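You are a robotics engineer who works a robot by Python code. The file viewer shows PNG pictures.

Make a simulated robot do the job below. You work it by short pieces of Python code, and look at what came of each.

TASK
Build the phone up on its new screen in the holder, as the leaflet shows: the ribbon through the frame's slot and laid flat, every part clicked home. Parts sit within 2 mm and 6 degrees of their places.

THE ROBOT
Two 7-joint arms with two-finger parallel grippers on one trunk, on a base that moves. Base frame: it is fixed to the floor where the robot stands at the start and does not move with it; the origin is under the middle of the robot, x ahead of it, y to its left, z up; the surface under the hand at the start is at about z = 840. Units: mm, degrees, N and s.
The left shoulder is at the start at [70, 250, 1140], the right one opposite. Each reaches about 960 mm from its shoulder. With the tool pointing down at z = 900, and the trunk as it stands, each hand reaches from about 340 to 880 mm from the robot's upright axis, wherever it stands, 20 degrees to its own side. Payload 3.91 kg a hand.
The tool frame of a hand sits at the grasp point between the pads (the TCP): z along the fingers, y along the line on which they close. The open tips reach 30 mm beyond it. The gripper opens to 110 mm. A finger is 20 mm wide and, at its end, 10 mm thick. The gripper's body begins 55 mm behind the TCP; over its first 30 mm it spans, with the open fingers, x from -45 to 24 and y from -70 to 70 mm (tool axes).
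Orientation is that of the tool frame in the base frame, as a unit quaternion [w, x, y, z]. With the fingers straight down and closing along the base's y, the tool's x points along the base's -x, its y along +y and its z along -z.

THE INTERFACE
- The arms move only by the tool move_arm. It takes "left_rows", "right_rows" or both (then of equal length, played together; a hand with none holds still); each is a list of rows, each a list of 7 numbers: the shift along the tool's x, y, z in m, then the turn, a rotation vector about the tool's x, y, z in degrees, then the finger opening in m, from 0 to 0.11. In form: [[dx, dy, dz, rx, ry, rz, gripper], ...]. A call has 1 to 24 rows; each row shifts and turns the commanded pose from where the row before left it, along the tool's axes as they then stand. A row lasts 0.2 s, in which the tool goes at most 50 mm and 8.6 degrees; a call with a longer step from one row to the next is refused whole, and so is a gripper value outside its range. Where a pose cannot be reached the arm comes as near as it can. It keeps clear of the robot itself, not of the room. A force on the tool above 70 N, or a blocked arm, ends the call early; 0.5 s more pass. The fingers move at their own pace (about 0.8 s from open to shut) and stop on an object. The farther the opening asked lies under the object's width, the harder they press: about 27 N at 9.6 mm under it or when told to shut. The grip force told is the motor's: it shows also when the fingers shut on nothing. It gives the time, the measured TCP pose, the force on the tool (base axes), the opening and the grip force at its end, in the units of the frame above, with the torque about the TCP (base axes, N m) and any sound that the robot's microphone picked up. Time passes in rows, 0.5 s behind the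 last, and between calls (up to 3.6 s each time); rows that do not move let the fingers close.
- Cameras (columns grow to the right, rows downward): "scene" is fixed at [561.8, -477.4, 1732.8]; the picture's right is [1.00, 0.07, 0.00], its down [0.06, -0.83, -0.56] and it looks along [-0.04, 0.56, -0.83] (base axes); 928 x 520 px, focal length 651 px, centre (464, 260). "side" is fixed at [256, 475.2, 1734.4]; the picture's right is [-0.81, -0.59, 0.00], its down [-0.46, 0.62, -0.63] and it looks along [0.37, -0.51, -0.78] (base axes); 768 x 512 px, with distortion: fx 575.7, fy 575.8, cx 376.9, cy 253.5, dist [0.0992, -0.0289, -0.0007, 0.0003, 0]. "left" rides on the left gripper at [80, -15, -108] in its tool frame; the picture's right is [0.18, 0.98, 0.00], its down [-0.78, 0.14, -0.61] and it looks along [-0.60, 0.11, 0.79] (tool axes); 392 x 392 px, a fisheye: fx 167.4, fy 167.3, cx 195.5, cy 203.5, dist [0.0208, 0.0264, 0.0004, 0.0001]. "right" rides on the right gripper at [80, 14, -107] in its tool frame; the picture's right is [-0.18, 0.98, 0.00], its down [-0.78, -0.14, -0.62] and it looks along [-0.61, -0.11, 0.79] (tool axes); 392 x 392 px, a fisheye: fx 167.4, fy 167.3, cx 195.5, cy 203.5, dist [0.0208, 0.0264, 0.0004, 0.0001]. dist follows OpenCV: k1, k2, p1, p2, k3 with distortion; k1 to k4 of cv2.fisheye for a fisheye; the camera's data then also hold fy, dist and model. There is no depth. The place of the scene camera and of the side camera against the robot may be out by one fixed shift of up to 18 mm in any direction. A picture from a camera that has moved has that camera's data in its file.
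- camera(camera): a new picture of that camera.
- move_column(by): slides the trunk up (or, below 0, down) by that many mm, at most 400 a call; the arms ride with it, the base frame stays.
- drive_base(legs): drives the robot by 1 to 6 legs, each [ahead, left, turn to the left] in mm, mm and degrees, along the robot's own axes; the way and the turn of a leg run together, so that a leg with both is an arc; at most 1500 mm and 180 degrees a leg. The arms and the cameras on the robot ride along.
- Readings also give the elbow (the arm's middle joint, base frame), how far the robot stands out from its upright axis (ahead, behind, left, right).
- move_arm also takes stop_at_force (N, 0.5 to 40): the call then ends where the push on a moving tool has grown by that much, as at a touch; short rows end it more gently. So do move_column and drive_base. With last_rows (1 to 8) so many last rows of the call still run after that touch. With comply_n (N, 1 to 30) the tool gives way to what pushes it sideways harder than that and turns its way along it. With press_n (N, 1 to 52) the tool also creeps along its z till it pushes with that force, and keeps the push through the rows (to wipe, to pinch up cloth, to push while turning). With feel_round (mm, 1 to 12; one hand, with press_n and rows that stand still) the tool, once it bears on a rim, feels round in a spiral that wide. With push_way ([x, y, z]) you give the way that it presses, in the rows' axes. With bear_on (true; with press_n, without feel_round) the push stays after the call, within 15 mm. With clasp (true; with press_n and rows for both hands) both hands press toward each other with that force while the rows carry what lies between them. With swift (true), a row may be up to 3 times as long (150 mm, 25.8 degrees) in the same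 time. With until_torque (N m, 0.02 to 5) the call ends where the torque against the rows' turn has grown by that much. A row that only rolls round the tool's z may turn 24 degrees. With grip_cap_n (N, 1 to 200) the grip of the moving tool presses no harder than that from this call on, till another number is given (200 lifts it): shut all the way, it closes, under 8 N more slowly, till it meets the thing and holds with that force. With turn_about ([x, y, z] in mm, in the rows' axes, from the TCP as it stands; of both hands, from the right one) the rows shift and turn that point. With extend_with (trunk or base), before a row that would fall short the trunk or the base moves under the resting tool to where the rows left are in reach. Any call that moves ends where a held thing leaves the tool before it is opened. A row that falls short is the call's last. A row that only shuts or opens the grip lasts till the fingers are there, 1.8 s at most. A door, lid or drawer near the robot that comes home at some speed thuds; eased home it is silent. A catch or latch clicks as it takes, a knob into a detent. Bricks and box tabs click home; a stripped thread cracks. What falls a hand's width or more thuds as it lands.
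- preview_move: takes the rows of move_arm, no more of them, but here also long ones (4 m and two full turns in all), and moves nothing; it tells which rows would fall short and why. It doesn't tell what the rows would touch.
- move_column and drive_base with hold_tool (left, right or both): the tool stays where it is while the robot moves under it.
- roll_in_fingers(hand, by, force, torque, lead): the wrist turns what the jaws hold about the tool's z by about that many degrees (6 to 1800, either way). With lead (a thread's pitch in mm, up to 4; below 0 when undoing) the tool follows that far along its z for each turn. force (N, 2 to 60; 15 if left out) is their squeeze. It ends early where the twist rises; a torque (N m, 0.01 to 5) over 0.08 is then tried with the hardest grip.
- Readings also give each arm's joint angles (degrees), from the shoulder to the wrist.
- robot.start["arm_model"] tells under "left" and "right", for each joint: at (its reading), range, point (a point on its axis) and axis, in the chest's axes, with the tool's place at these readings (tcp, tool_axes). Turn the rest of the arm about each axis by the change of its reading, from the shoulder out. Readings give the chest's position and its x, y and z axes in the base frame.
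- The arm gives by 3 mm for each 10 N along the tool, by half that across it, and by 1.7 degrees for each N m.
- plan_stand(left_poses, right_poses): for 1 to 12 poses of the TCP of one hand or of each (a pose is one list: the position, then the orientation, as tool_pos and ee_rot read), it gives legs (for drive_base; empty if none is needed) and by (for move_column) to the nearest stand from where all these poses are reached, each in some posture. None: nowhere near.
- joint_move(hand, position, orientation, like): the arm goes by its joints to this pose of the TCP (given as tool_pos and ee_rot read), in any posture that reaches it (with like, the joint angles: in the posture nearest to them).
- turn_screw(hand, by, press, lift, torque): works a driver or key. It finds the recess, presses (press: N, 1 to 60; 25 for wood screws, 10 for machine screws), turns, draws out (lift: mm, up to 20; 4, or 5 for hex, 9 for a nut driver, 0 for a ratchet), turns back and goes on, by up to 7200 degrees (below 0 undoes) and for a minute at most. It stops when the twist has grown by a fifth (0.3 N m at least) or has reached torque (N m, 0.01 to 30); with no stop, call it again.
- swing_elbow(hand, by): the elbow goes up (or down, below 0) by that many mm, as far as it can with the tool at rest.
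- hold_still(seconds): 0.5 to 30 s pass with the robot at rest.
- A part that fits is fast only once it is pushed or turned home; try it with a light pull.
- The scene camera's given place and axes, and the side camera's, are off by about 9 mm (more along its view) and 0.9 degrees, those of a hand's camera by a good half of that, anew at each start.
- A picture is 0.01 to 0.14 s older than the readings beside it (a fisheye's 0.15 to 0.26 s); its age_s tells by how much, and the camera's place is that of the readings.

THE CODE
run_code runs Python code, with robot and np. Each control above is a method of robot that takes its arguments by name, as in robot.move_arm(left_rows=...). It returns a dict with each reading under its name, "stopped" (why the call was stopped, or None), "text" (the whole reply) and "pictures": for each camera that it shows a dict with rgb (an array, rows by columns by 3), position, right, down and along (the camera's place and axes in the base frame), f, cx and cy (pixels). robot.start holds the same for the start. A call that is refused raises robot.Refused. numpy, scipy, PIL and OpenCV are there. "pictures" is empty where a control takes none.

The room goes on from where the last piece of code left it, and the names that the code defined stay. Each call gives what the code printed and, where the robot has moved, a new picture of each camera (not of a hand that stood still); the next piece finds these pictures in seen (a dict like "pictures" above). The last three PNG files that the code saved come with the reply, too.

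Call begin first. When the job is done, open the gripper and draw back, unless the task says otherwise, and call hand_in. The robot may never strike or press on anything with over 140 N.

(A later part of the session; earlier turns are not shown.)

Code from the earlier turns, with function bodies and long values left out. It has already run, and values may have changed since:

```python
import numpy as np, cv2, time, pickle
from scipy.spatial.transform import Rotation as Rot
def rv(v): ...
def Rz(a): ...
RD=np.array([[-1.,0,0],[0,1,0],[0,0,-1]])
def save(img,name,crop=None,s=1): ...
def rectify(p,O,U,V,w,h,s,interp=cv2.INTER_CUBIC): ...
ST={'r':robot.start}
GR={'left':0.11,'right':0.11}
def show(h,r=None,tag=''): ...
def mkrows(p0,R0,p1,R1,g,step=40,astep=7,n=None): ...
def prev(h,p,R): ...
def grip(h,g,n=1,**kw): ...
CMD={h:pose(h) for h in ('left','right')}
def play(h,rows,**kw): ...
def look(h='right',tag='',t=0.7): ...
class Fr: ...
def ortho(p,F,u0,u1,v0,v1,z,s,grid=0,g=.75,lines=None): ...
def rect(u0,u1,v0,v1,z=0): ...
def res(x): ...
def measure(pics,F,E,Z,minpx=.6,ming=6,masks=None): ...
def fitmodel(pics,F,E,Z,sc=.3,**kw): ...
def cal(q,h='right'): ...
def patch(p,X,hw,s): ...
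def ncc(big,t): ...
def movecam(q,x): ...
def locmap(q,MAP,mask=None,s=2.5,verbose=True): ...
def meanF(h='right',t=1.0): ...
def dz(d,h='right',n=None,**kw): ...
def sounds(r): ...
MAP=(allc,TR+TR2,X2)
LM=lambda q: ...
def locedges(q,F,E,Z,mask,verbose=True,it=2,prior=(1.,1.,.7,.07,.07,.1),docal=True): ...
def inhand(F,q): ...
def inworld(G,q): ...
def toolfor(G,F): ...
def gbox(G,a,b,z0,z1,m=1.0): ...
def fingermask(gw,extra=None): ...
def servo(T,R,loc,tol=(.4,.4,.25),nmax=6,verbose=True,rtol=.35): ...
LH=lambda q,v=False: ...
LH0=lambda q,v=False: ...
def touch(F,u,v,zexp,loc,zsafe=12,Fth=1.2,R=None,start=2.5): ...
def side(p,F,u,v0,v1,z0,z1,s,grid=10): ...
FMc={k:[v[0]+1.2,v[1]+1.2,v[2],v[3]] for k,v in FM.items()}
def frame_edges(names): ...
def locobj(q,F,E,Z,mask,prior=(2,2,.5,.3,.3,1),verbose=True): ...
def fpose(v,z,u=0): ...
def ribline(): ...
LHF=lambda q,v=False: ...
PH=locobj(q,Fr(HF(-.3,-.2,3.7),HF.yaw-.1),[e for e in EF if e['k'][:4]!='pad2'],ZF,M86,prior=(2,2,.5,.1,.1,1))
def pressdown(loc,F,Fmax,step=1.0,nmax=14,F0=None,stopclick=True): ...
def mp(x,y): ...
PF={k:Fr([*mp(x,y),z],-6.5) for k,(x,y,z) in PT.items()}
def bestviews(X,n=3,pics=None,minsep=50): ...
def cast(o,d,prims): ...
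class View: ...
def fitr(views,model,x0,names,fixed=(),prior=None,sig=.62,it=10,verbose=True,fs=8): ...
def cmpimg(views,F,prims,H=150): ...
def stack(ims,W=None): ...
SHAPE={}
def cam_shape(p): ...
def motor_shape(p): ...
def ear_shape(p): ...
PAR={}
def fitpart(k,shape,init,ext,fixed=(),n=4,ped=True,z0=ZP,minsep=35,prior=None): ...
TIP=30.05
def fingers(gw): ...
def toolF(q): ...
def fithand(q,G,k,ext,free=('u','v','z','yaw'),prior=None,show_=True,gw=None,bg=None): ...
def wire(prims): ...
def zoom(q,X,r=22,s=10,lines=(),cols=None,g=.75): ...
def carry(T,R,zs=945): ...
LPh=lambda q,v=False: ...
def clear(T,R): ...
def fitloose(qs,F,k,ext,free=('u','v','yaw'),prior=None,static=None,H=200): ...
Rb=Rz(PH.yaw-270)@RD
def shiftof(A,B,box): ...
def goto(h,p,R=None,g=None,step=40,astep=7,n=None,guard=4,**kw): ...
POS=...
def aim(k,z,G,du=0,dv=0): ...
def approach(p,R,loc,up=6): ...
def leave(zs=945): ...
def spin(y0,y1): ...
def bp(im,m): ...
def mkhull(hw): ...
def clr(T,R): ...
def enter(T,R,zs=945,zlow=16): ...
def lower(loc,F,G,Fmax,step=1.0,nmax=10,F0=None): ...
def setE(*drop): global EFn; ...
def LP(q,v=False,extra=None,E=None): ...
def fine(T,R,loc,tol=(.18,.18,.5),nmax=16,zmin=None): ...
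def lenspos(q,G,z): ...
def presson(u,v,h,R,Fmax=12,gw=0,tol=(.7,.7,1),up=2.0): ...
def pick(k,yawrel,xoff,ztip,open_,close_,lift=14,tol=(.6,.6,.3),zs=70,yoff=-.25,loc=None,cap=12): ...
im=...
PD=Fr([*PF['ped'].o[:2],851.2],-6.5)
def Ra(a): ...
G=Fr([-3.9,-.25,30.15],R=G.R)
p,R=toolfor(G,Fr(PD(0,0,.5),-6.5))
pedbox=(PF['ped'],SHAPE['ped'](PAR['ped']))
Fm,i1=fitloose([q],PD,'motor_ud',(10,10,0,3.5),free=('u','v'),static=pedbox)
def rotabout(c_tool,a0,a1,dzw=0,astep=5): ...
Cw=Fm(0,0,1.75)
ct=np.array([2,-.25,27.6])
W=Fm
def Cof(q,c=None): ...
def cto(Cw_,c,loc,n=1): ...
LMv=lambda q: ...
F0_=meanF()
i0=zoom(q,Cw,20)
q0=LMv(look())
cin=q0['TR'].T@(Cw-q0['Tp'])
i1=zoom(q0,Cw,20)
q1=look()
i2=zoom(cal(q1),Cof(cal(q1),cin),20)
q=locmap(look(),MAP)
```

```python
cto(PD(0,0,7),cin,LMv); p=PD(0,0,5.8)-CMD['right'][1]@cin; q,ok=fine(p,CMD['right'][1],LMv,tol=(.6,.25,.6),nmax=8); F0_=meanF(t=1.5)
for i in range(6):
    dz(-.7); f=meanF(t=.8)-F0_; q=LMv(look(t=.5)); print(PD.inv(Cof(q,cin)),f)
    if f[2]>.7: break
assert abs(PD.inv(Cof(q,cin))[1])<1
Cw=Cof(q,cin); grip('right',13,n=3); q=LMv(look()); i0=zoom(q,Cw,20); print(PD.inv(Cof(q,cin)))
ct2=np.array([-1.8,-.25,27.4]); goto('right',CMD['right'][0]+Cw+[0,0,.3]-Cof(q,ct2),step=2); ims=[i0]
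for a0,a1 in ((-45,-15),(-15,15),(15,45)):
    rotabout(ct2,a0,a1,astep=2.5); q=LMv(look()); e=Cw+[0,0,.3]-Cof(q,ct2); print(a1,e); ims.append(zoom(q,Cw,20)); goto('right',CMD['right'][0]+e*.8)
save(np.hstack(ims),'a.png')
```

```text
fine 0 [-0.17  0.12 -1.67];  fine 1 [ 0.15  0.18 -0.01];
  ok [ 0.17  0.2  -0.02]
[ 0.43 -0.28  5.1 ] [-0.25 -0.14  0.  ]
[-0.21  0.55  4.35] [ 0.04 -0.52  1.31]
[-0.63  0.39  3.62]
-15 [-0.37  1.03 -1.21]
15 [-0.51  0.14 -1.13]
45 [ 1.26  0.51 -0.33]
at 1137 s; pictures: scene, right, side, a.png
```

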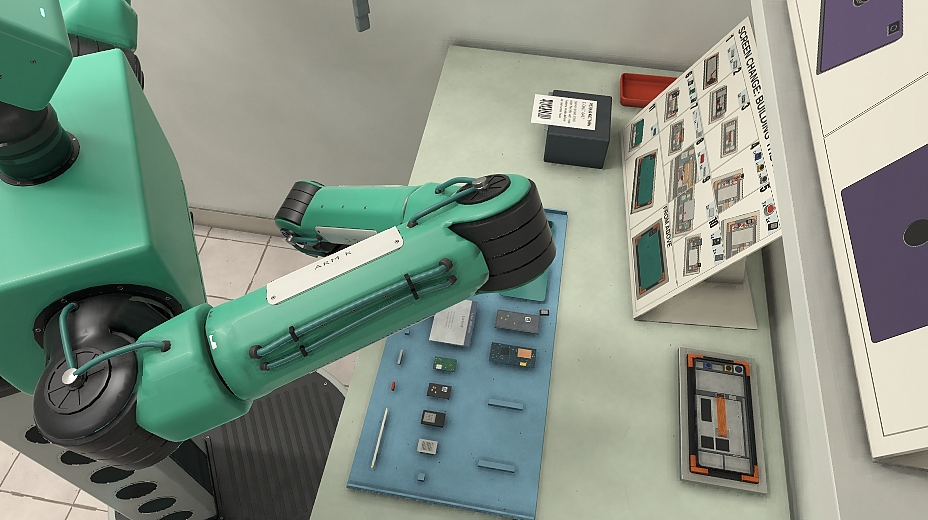

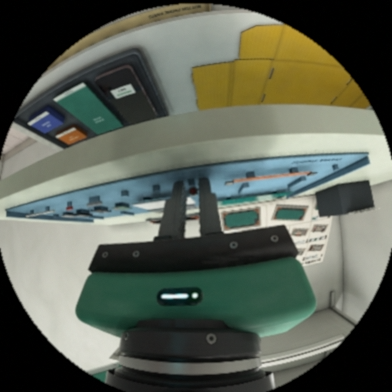

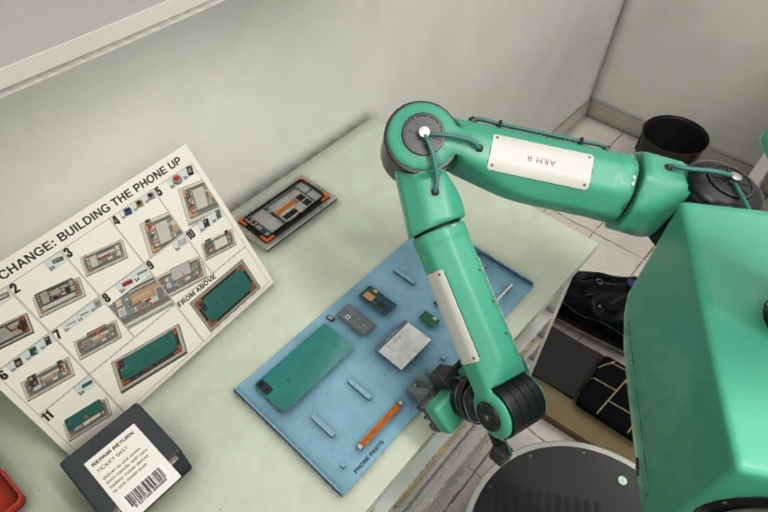

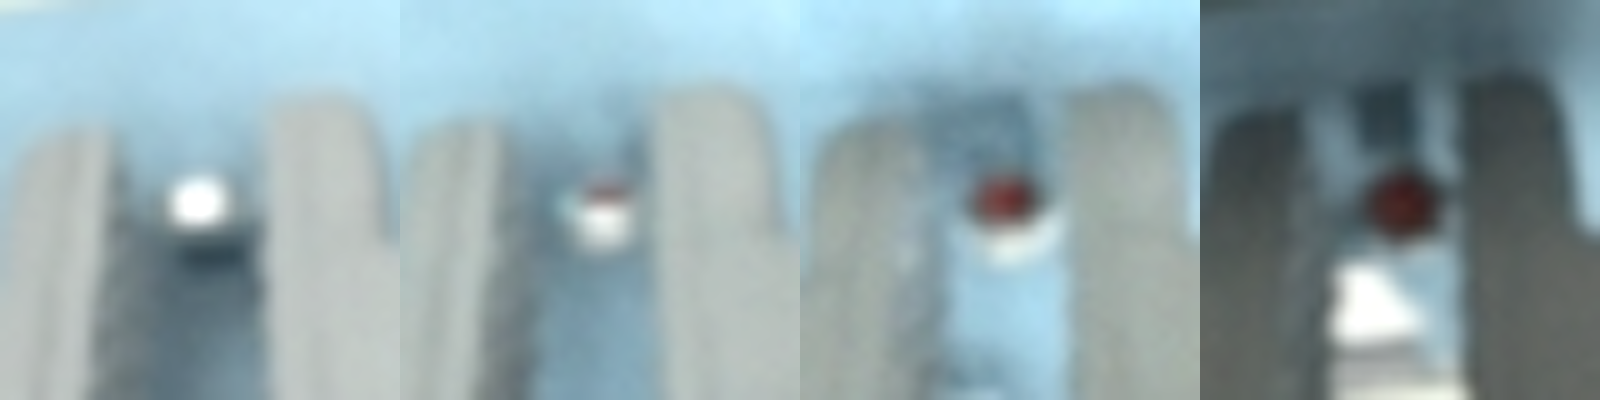

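```python
q=LMv(look(t=1.5)); print(Cw-Cof(q,ct2),q['TR'].T@(Cw-q['Tp']))
cin=q['TR'].T@(Cw-q['Tp']); assert cin[2]<28.2
grip('right',7.2,n=3); q0=LMv(look()); show('right'); cin=q0['TR'].T@(Cw-q0['Tp']); cin[1]=-.25; print('cin',cin); i1=zoom(q0,Cw,20)
assert ST['r']['right_grasp_force']>3 and ST['r']['right_gripper_width']>8
dz(8,n=3); rotabout(cin,45,-45); q=LMv(look()); i2=zoom(q,Cof(q,cin),20)
cto(PD(0,0,5),cin,LMv); p=PD(0,0,3)-CMD['right'][1]@cin; q,ok=fine(p,CMD['right'][1],LMv,tol=(.6,.35,.6),nmax=8); F0_=meanF(t=1.5)
for i in range(6):
    dz(-.7); f=meanF(t=.8)-F0_; q=LMv(look(t=.5)); print(PD.inv(Cof(q,cin)),f)
    if f[2]>.7: break
i3=zoom(q,Cof(q,cin),20); grip('right',16,n=3); dz(16,n=3); rotabout(cin,-45,0); grip('right',30); q=LMv(look())
Fm,i4=fitloose([q],PD,'motor',(10,10,0,3.5),free=('u','v'),static=pedbox); print(PD.inv(Fm.o))
save(np.hstack([i1,i2,i3,zoom(q,PD.o,20)]),'a.png')
```

```text
[-0.57  0.43  0.08] [-1.42  0.11 26.92]
 right p [452.3  78.5 873.7] rot [ -2.82 -44.2   -5.88] F [ 0.1 -0.4 -0.9] w 8.8 g 17.4 |  
cin [-1.43 -0.25 26.41]
  fine 0 [ 0.29  0.24 -2.08];  fine 1 [0.24 0.21 0.03];
  ok [0.24 0.19 0.04]
[-0.53  0.46  2.87] [-1.25 -0.18  2.61]
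 fit rms 5.5 {'u': 1.05, 'v': 0.27}
[1.05 0.27 0.  ]
at 1162 s; pictures: scene, right, side, a.png
```

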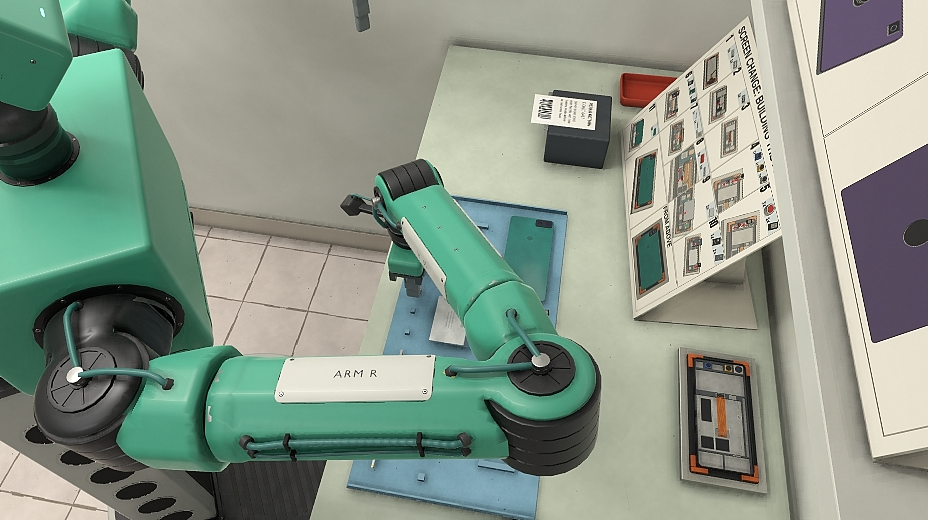

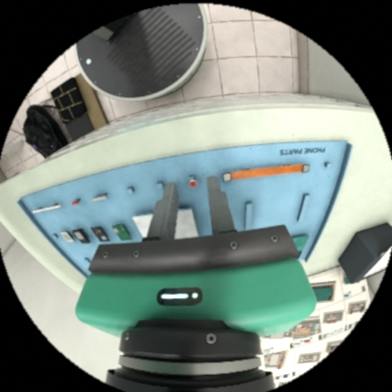

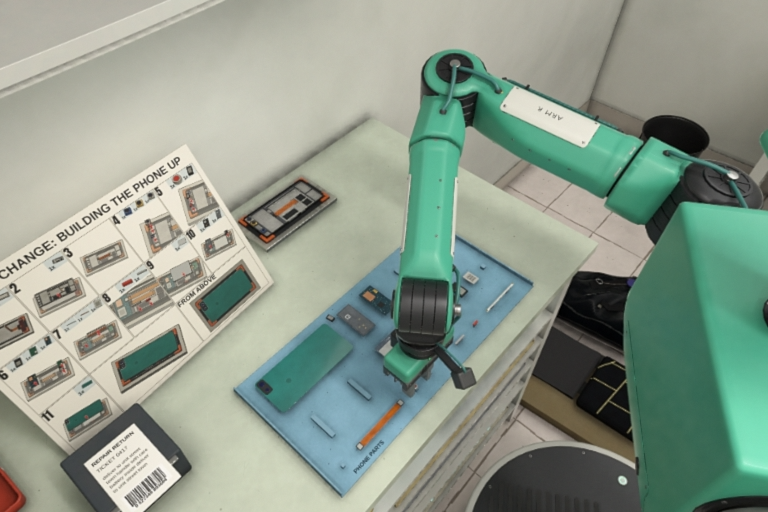

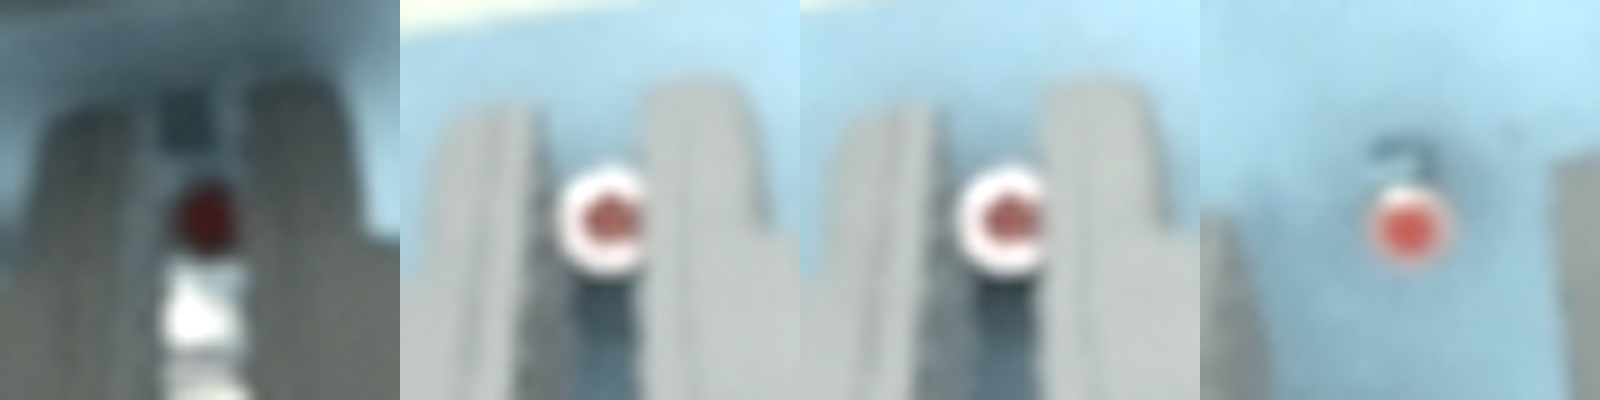

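```python
PF['motor']=Fr([*Fm.o[:2],851.1],-6.5); PAR['motor'].update(H=3.55)
G,q0,q1=pick('motor',0,3,1.3,15,7.3,zs=25,tol=(.7,.6,.3))
G=Fr([G.o[0],-.25,G.o[2]],R=G.R); G1,i1=fithand(q1,G,'motor',(10,10,0,3.6),free=('u','v','z')); print(G1.o)
def redc(q,W,z=3.55):
    im=rectify(q,W(6,6,z),-W.R[:,1],-W.R[:,0],12,12,10).astype(float); r=im[...,0]-im[...,1]; r=np.clip(r-.5*r.max(),0,None); t=6-(np.arange(120)+.5)/10
    return np.array([r.sum(1)@t,r.sum(0)@t])/r.sum()
W=inworld(G,q1); print('red centre',redc(q1,W),redc(q0,inworld(G,q0))); save(np.hstack([zoom(q0,Fm.o,20),zoom(q1,W.o,20,lines=[W(l) for l in wire(SHAPE['motor'](PAR['motor']))]),i1]),'b.png')
```

```text
above [-0.1   0.12 -7.72]
  fine 0 [ 0.15  0.03 -1.28];  fine 1 [ 0.76  1.25 -1.2 ];  fine 2 [ 0.34 -0.61  0.77];  fine 3 [-0.05 -0.01  0.73];  fine 4 [-0.1  -0.01  0.77];  fine 5 [-0.44 -0.34 -0.25];
  ok [-0.46 -0.39 -0.18]
 right p [478.1  77.5 883.3] rot [-0.46  0.11 -6.65] F [ 0.1 -0.8  0.4] w 8.7 g 19.1 |  
G [ 2.81 -1.07 31.84] tips above bottom 1.7862691743239623
 right p [476.1  75.8 897. ] rot [-0.46  0.11 -6.65] F [-0.5 -0.3  0.8] w 8.7 g 19.4 |  
 fit rms 4.6 {'u': 1.35, 'v': -0.15, 'z': -0.0}
[ 1.46 -0.4  31.84]
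red centre [ 0.73 -0.05] [0.75 0.08]
at 1185 s; pictures: scene, right, side, b.png
```

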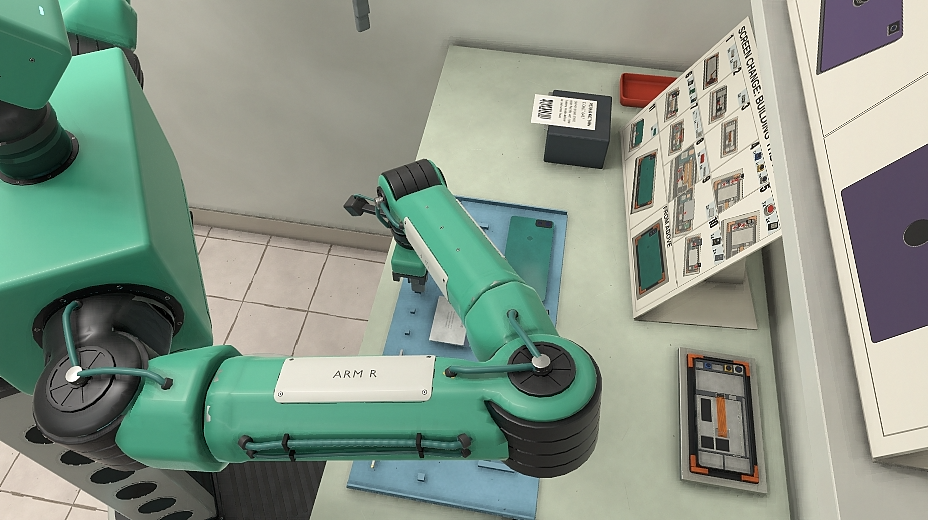

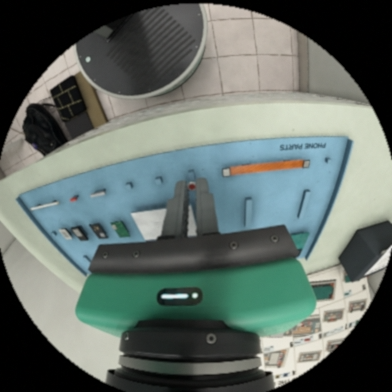

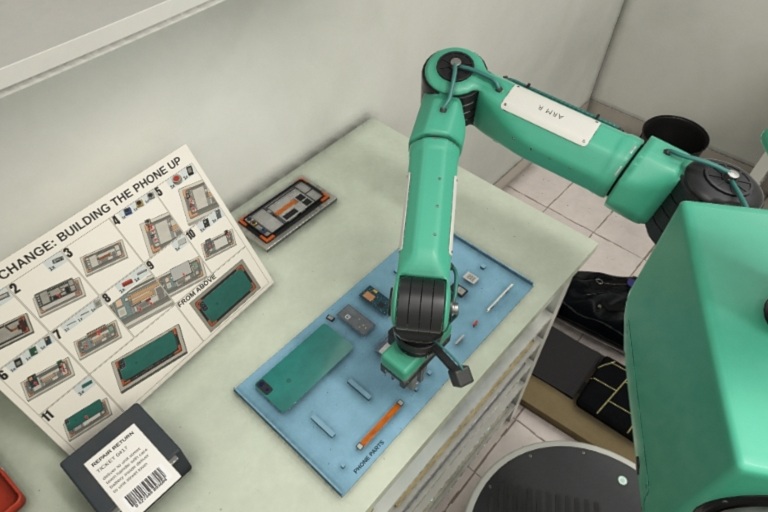

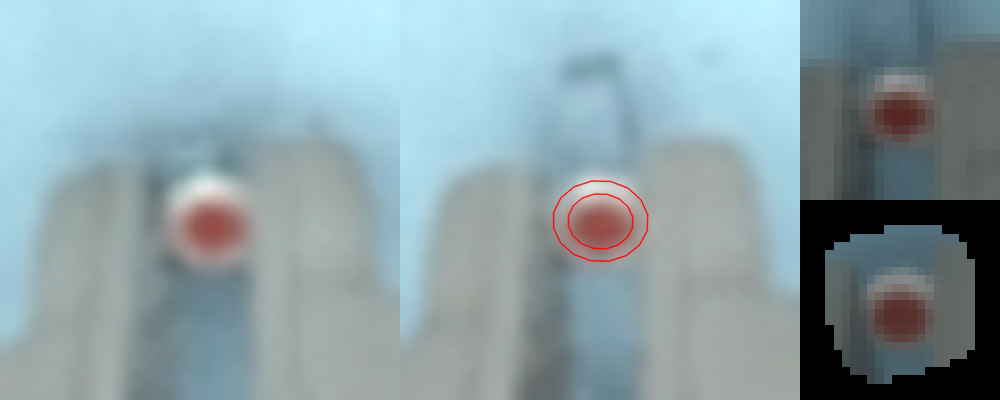

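```python
goto('right',[480,60,945],step=20); goto('right',[600,-40,945],Rz(-50)@RD,step=30); goto('right',[*PH(-170,-40,0)[:2],945],Rz(-96.4)@RD,step=30); spin(-96.4,-276.4)
G=Fr([2.07,-.25,31.84],R=Rb.T@PH.R); enter(PH(-15,47,TIP+14),Rb); show('right')
q=touch(PH,-15,47,1.8,LPh,Fth=1.0); zin=PH.inv(q['Tp'])[2]; G=Fr([2.07,-.25,zin],R=G.R); q2=LPh(look(),True)
print('red',redc(q,inworld(G,q)),redc(q2,inworld(G,q2))); G1,i1=fithand(q2,G,'motor',(10,10,0,3.6),free=('u','v','z')); print(G1.o)
save(np.hstack([ortho(q_,inworld(G,q_),-10,10,-10,10,3.55,20,5,lines=wire(SHAPE['motor'](PAR['motor']))) for q_ in (q,q2)]+[i1]),'a.png')
```

```text
right p [910.3 -58.5 899.2] rot [ 0.13  0.38 83.35] F [ 0.5 -0.8 -0.4] w 8.7 g 18.9 |  right joints allow a turn about the tool's z of: [30.0, -310.0]
touch (-15, 47) tip [-15.45  46.65   0.08] F [0.43 0.08 1.87] T [0.01, 0.02, 0.02] []
 LP [-14.14  46.18  42.22] (49, 28) res 0.110 off [ 0.3  -1.5  -0.11]
red [ 0.   -1.11] [ 0.   -1.23]
 fit rms 4.6 {'u': -0.28, 'v': -1.32, 'z': -0.0}
[ 3.39  0.03 30.14]
at 1212 s; pictures: scene, right, side, a.png
```

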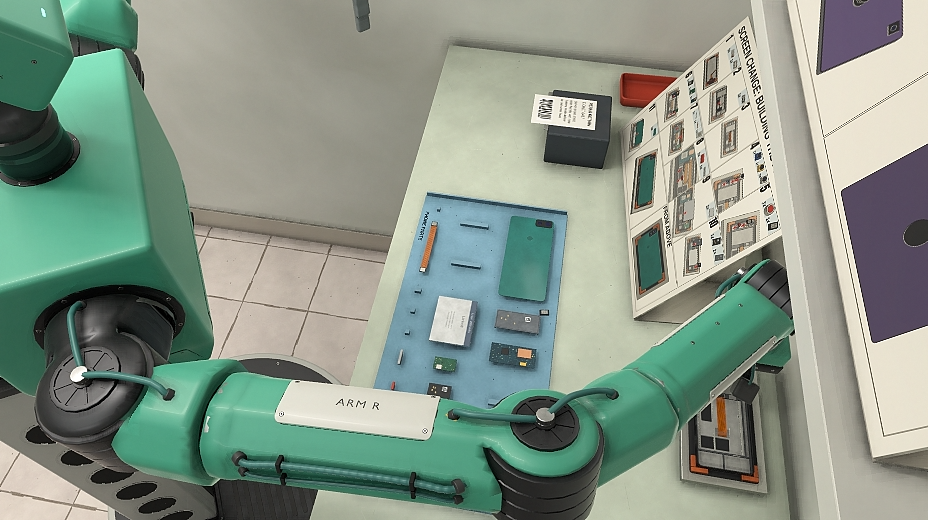

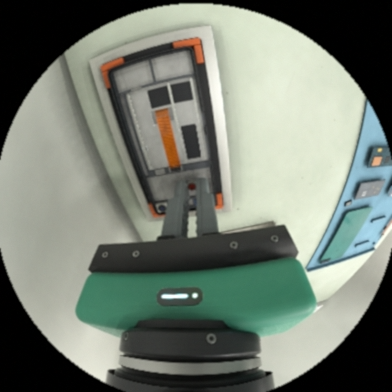

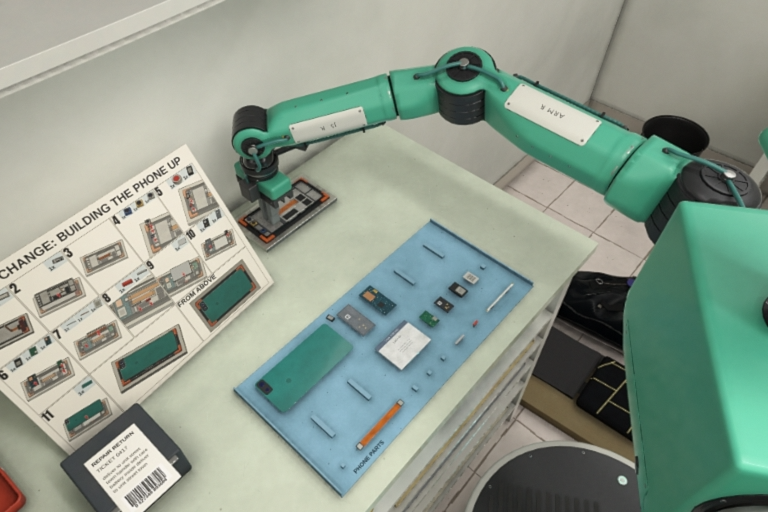

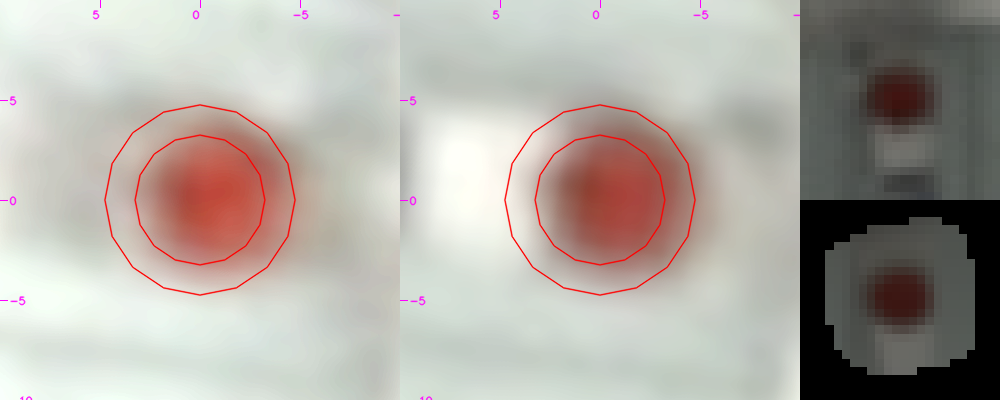

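```python
qa=touch(PH,-43.5,47,5.5,LPh,Fth=.8,zsafe=11,start=2); qb=touch(PH,-36.3,47,5.5,LPh,Fth=.8,zsafe=11,start=2)
q2=LPh(look(),True); print('red',redc(qb,inworld(G,qb)),redc(q2,inworld(G,q2)))
```

```text
touch (-43.5, 47) tip [-42.89  47.25   6.55] F [ 0.36 -0.19  1.21] T [-0.02, -0.02, -0.05] []
touch (-36.3, 47) tip [-35.75  46.68   6.82] F [ 0.12 -0.16  1.18] T [0.03, 0.01, 0.05] []
 LP [-35.84  47.31  40.78] (42, 30) res 0.088 off [-0.12 -1.49  0.3 ]
red [ 0.04 -1.11] [ 0.02 -1.16]
at 1223 s; pictures: scene, right, side
```

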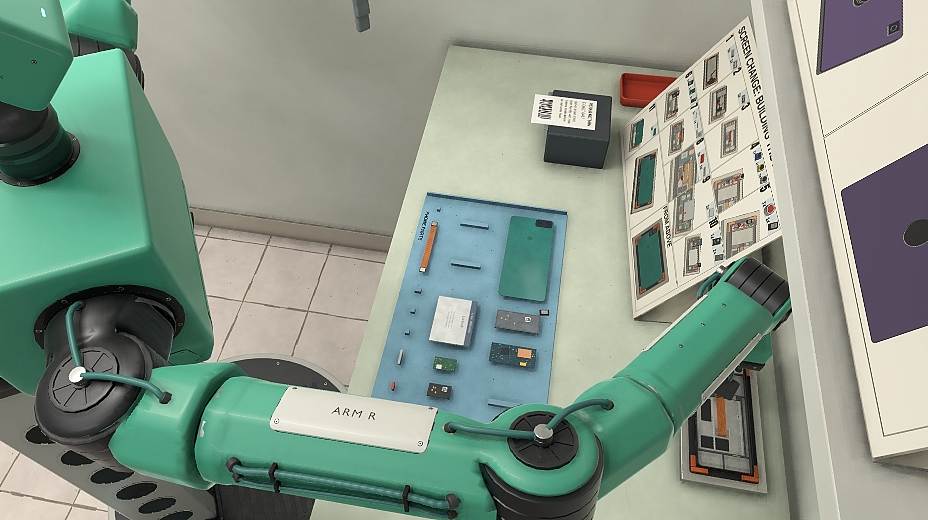

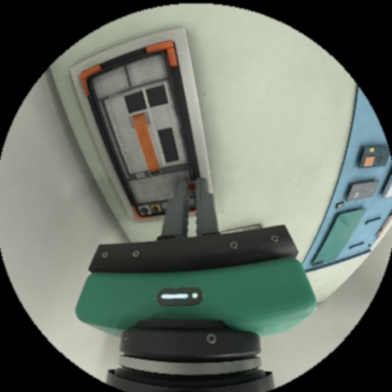

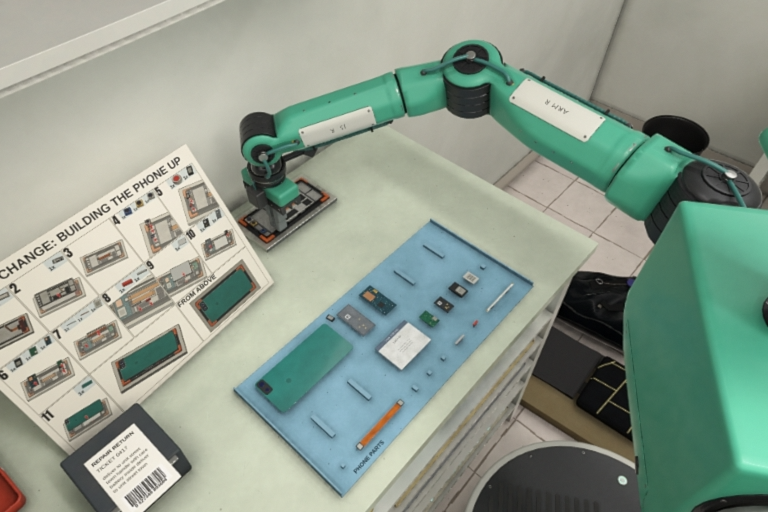

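```python
G=Fr([3.1,-.25,30.3],R=G.R)
goto('right',CMD['right'][0]+Rz(PH.yaw)@[30,1,0],step=10); q=touch(PH,-5,48,.3,LPh,Fth=.6,zsafe=8,start=2)
q=LPh(look()); goto('right',CMD['right'][0]+PH(-5,48,TIP+.6)-q['Tp'],step=3); q=LPh(look()); Wm=inworld(G,q); print(PH.inv(Wm.o),meanF())
grip('right',15,n=3); Wm=Fr([*Wm.o[:2],PH.o[2]],PH.yaw); q=LPh(look()); c=redc(q,Wm); print('loose red',c); Wm=Fr(Wm(*c,0),PH.yaw)
T=Wm(0,0,TIP+2.0)-Rb@[3,-.25,0]; dz(1.5); q,ok=fine(T,Rb,LPh,tol=(.8,.4,.25),nmax=10); print('loose red',redc(q,Wm))
grip('right',0,n=1,grip_cap_n=5); q0=LPh(look()); show('right'); G=inhand(Wm,q0); print(G.o,'red',redc(q0,Wm))
if ST['r']['right_gripper_width']>8:
    dz(6,n=2); q1=LPh(look(t=2)); G=Fr([G.o[0],-.25,G.o[2]],R=Rb.T@PH.R); print('red lifted',redc(q1,inworld(G,q1))); show('right')
    q=touch(PH,-5,48,G.o[2]-TIP,LPh,Fth=.6,zsafe=9,start=1.5); print('red',redc(q,inworld(G,q)))
```

```text
touch (-5, 48) tip [-5.89 47.22  0.24] F [ 0.02 -0.05  1.81] T [0.02, 0.02, 0.01] []
[-5.01 44.88  0.6 ] [0.06 0.07 0.21]
loose red [0.15 0.23]
  fine 0 [-0.14  0.35  1.17];  fine 1 [-0.21 -0.66 -0.22];
  ok [-0.2  -0.68 -0.25]
loose red [-0.21 -0.08]
 right p [919.5 -58.1 888. ] rot [ 0.13  0.5  83.51] F [0.4 0.1 0. ] w 9.3 g 5.2 |  
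[ 3.07 -0.06 32.39] red [0.3  0.26]
red lifted [0.17 0.26]
 right p [920.2 -57.2 894.9] rot [ 0.13  0.5  83.51] F [-0.1  1.6 -0.4] w 9.3 g 5.2 |  
touch (-5, 48) tip [-4.88 48.33  1.56] F [-0.16  0.15  0.98] T [-0.05, 0.01, -0.03] []
red [0.09 0.35]
at 1252 s; pictures: scene, right, side
```

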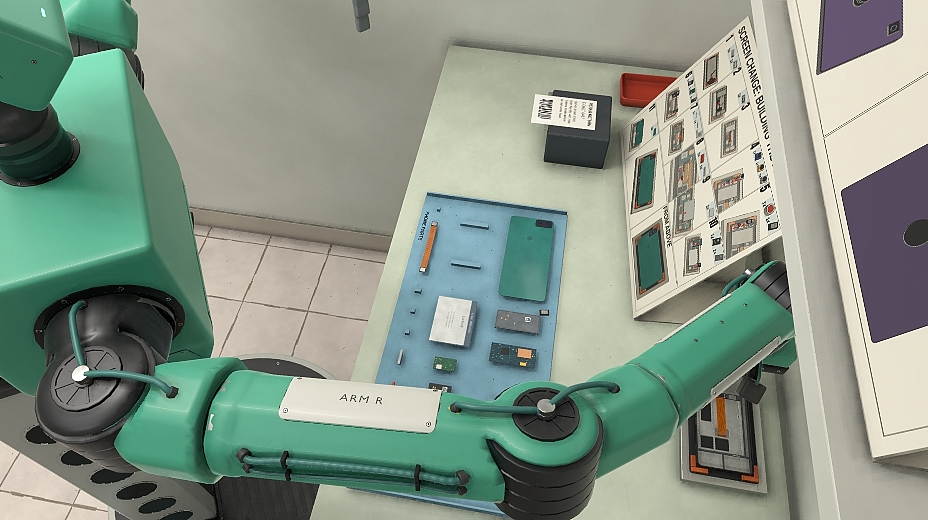

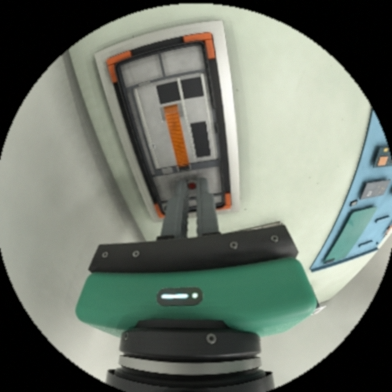

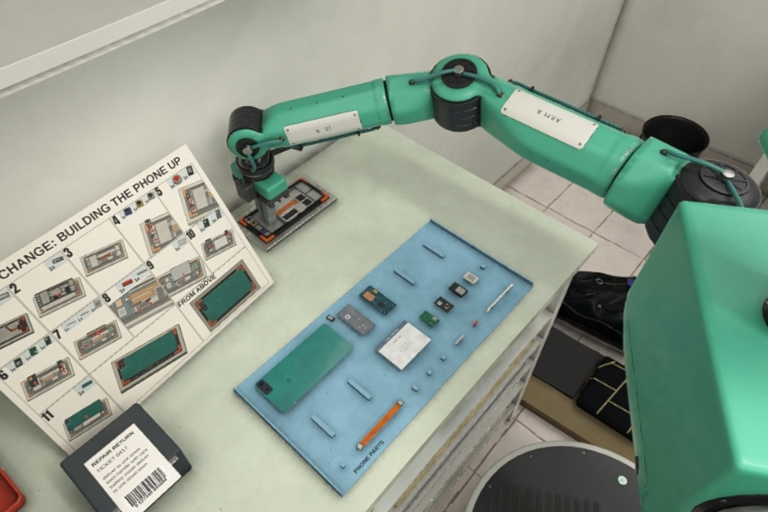

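```python
import inspect
import time
G=Fr([3.2,-0.3,31.7],R=Rb.T@PH.R)
q=LPh(look(),True); W=inworld(G,q); print('red',redc(q,W),'part',PH.inv(W.o)); show('right')
save(np.hstack([zoom(q,W(0,0,3.5),r=25,s=10,lines=[W(l) for l in wire(SHAPE['motor'](PAR['motor']))]), cv2.resize(q['rgb'],(500,500))]),'a.png')
T,R=aim('motor',5.2,G); print(PH.inv(T),clr(T,R))
```

```text
LP [-4.86 48.85 38.27] (54, 28) res 0.088 off [ 0.44 -1.16  0.04]
red [-0.    0.04] part [-4.82 45.47  6.59]
 right p [920.1 -57.2 893.8] rot [ 0.13  0.5  83.51] F [-0.8 -0.6 -0.5] w 9.3 g 5.4 |  
[-28.21  75.83  36.89] (np.float64(20.405533533536953), np.float64(64.1481155980756))
at 1253 s; pictures: scene, side, a.png
```

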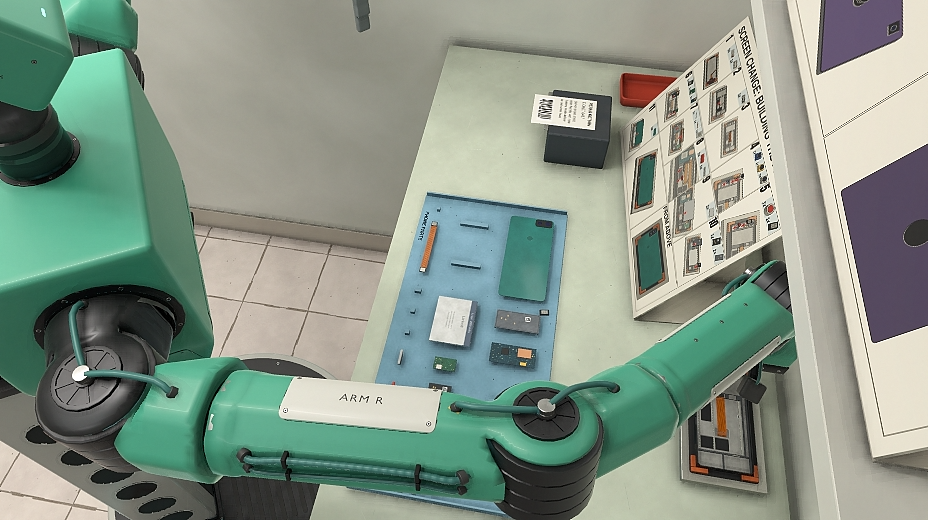

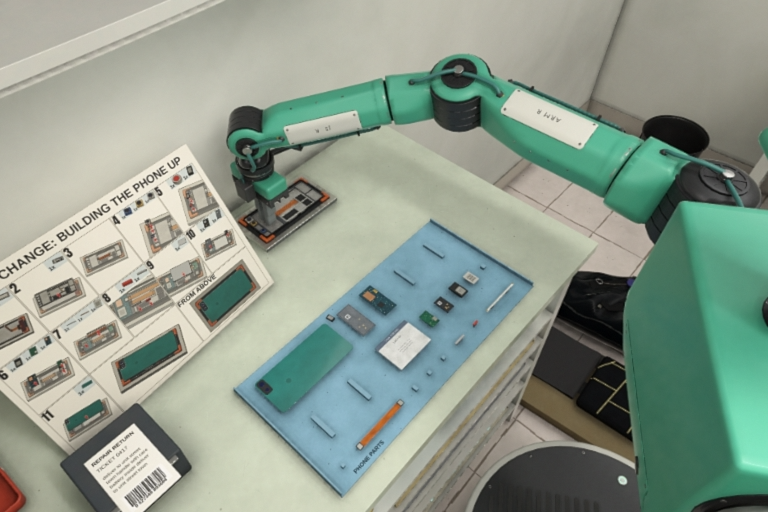

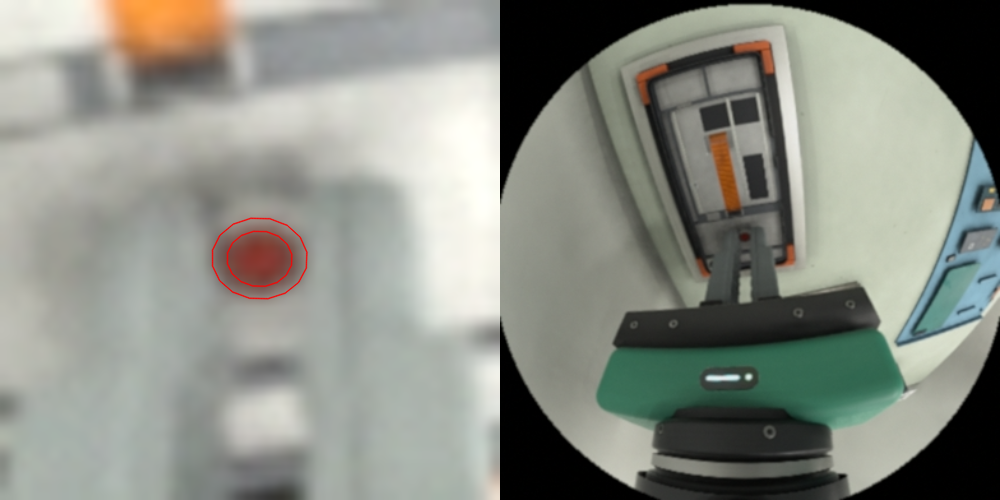

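```python
T,R=aim('motor',5.3,G)
approach(T+[0,0,.8],R,LPh,up=4)
F0=meanF(t=1.0)
q,ok=fine(T,R,LPh,tol=(.17,.17,.35),nmax=16)
W=inworld(G,q); print('red',redc(q,W),'part',PH.inv(W.o),'F',meanF(t=1)-F0,q['nuv'],q['nres'])
L=[PH(rect(*FMc[k],1.8)) for k in ('motor','cam_b','ear')]+[W(l) for l in wire(SHAPE['motor'](PAR['motor']))]
save(np.hstack([zoom(q,W(0,0,3.5),r=25,s=10,lines=L), zoom(q,W(0,0,3.5),r=25,s=10)]),'a.png')
```

```text
approach [-0.29  0.01 -3.44]
  fine 0 [-0.36  0.09 -0.68];  fine 1 [-0.38  0.07 -0.71];  fine 2 [ 0.21 -0.08  0.32];  fine 3 [ 0.21 -0.08  0.31];  fine 4 [0.23 0.36 0.23];  fine 5 [0.22 0.39 0.23];  fine 6 [ 0.23 -0.13 -0.81];  fine 7 [0.24 0.12 0.16];  fine 8 [-0.82  0.33  0.17];  fine 9 [ 0.19 -0.37  0.11];  fine 10 [ 0.16  0.86 -0.89];  fine 11 [ 0.11  0.13 -0.91];  fine 12 [ 0.17 -0.61  0.12];  fine 13 [0.08 0.13 0.57];  fine 14 [0.07 0.18 0.56];  fine 15 [0.7  0.19 0.6 ];
  end [0.69 0.2  0.55]
red [0.06 0.1 ] part [-28.69  72.14   4.76] F [-0.12 -0.15  0.19] (44, 25) (84, 0.11385743058672682)
at 1297 s; pictures: scene, right, side, a.png
```

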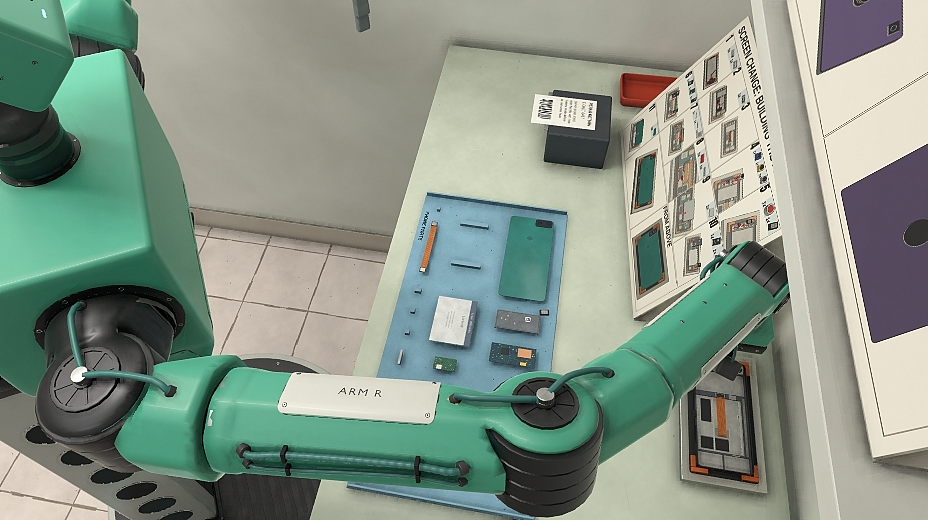

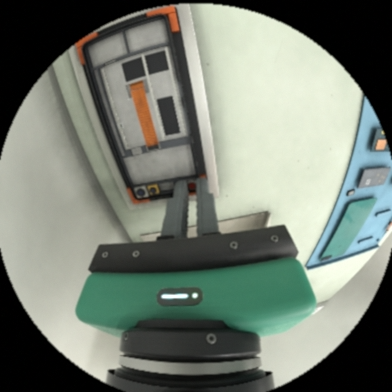

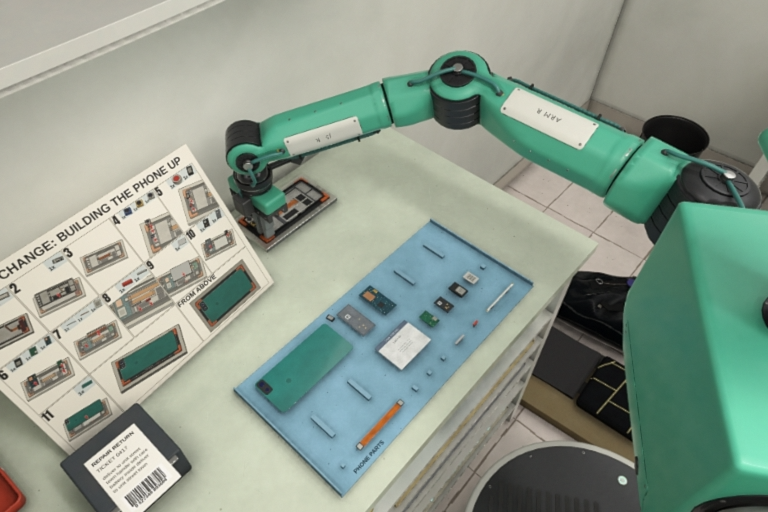

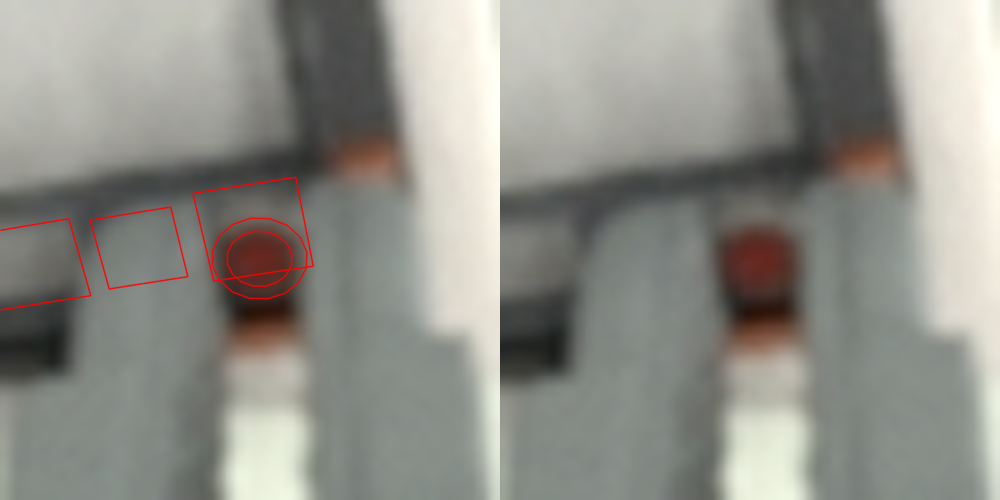

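```python
T,R=aim('motor',5.45,G)
q,ok=fine(T,R,LPh,tol=(.2,.2,.6),nmax=24)
W=inworld(G,q); print(ok,'red',redc(q,W),'part',PH.inv(W.o),'F',meanF(t=1)-F0,q['nuv'],q['nres'])
```

```text
fine 0 [0.7  0.19 0.72];  fine 1 [-0.41 -0.25 -0.33];  fine 2 [-0.46  0.04  0.72];  fine 3 [-0.48  0.3  -0.29];  fine 4 [ 0.46  0.6  -0.34];  fine 5 [ 0.49 -0.16 -0.38];  fine 6 [ 0.51 -0.17 -0.37];  fine 7 [ 0.35 -0.2   0.16];  fine 8 [-0.7   0.01  0.16];  fine 9 [-0.69 -0.01  0.14];  fine 10 [0.19 0.62 0.08];  fine 11 [0.18 0.64 0.06];  fine 12 [ 0.17 -0.64  0.01];  fine 13 [ 0.19 -0.66  0.02];  fine 14 [ 0.09 -0.18 -0.04];
  ok [ 0.07 -0.15 -0.07]
True red [0.07 0.08] part [-28.1   72.56   5.52] F [-0.16 -0.26  0.23] (43, 26) (85, 0.10306050962555979)
at 1331 s; pictures: scene, side
```

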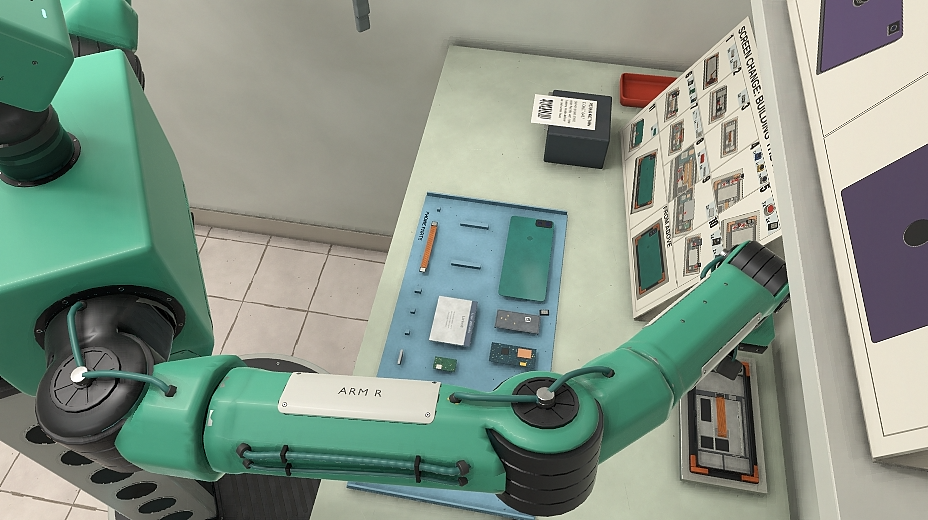

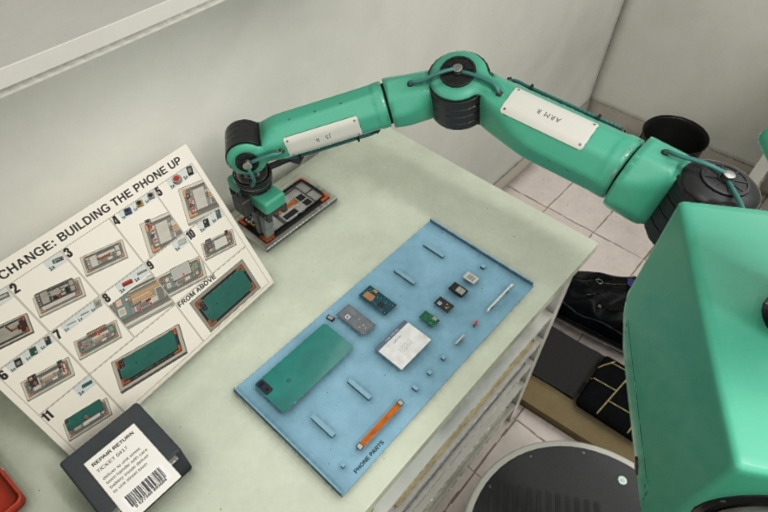

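```python
r=grip('right',14,n=2); print(sounds(r)); q1=LP(look(),True)
dz(8,n=2); goto('right',CMD['right'][0]+PH.R@[0,14,0],g=30,step=8); q2=LP(look(),True)
Wm=Fr(PH(*POS['motor'],0),PH.yaw)
print(redc(q1,Wm),redc(q2,Wm))
L=[PH(rect(*FMc[k],1.8)) for k in ('motor','cam_b','ear')]+[Wm(l) for l in wire(SHAPE['motor'](PAR['motor']))]
save(stack([np.hstack([zoom(q,Wm(0,0,3.5),r=25,s=10,lines=L), zoom(q,Wm(0,0,3.5),r=25,s=10)]) for q in (q1,q2)]),'a.png')
```

```text
[]
 LP [-28.26  75.86  37.07] (43, 28) res 0.106 off [ 0.09 -0.51  0.04]
 LP [-28.22  89.73  44.29] (48, 22) res 0.111 off [ 0.37 -0.21  0.17]
[-0.02  0.03] [-0.06  0.03]
at 1335 s; pictures: scene, right, side, a.png
```

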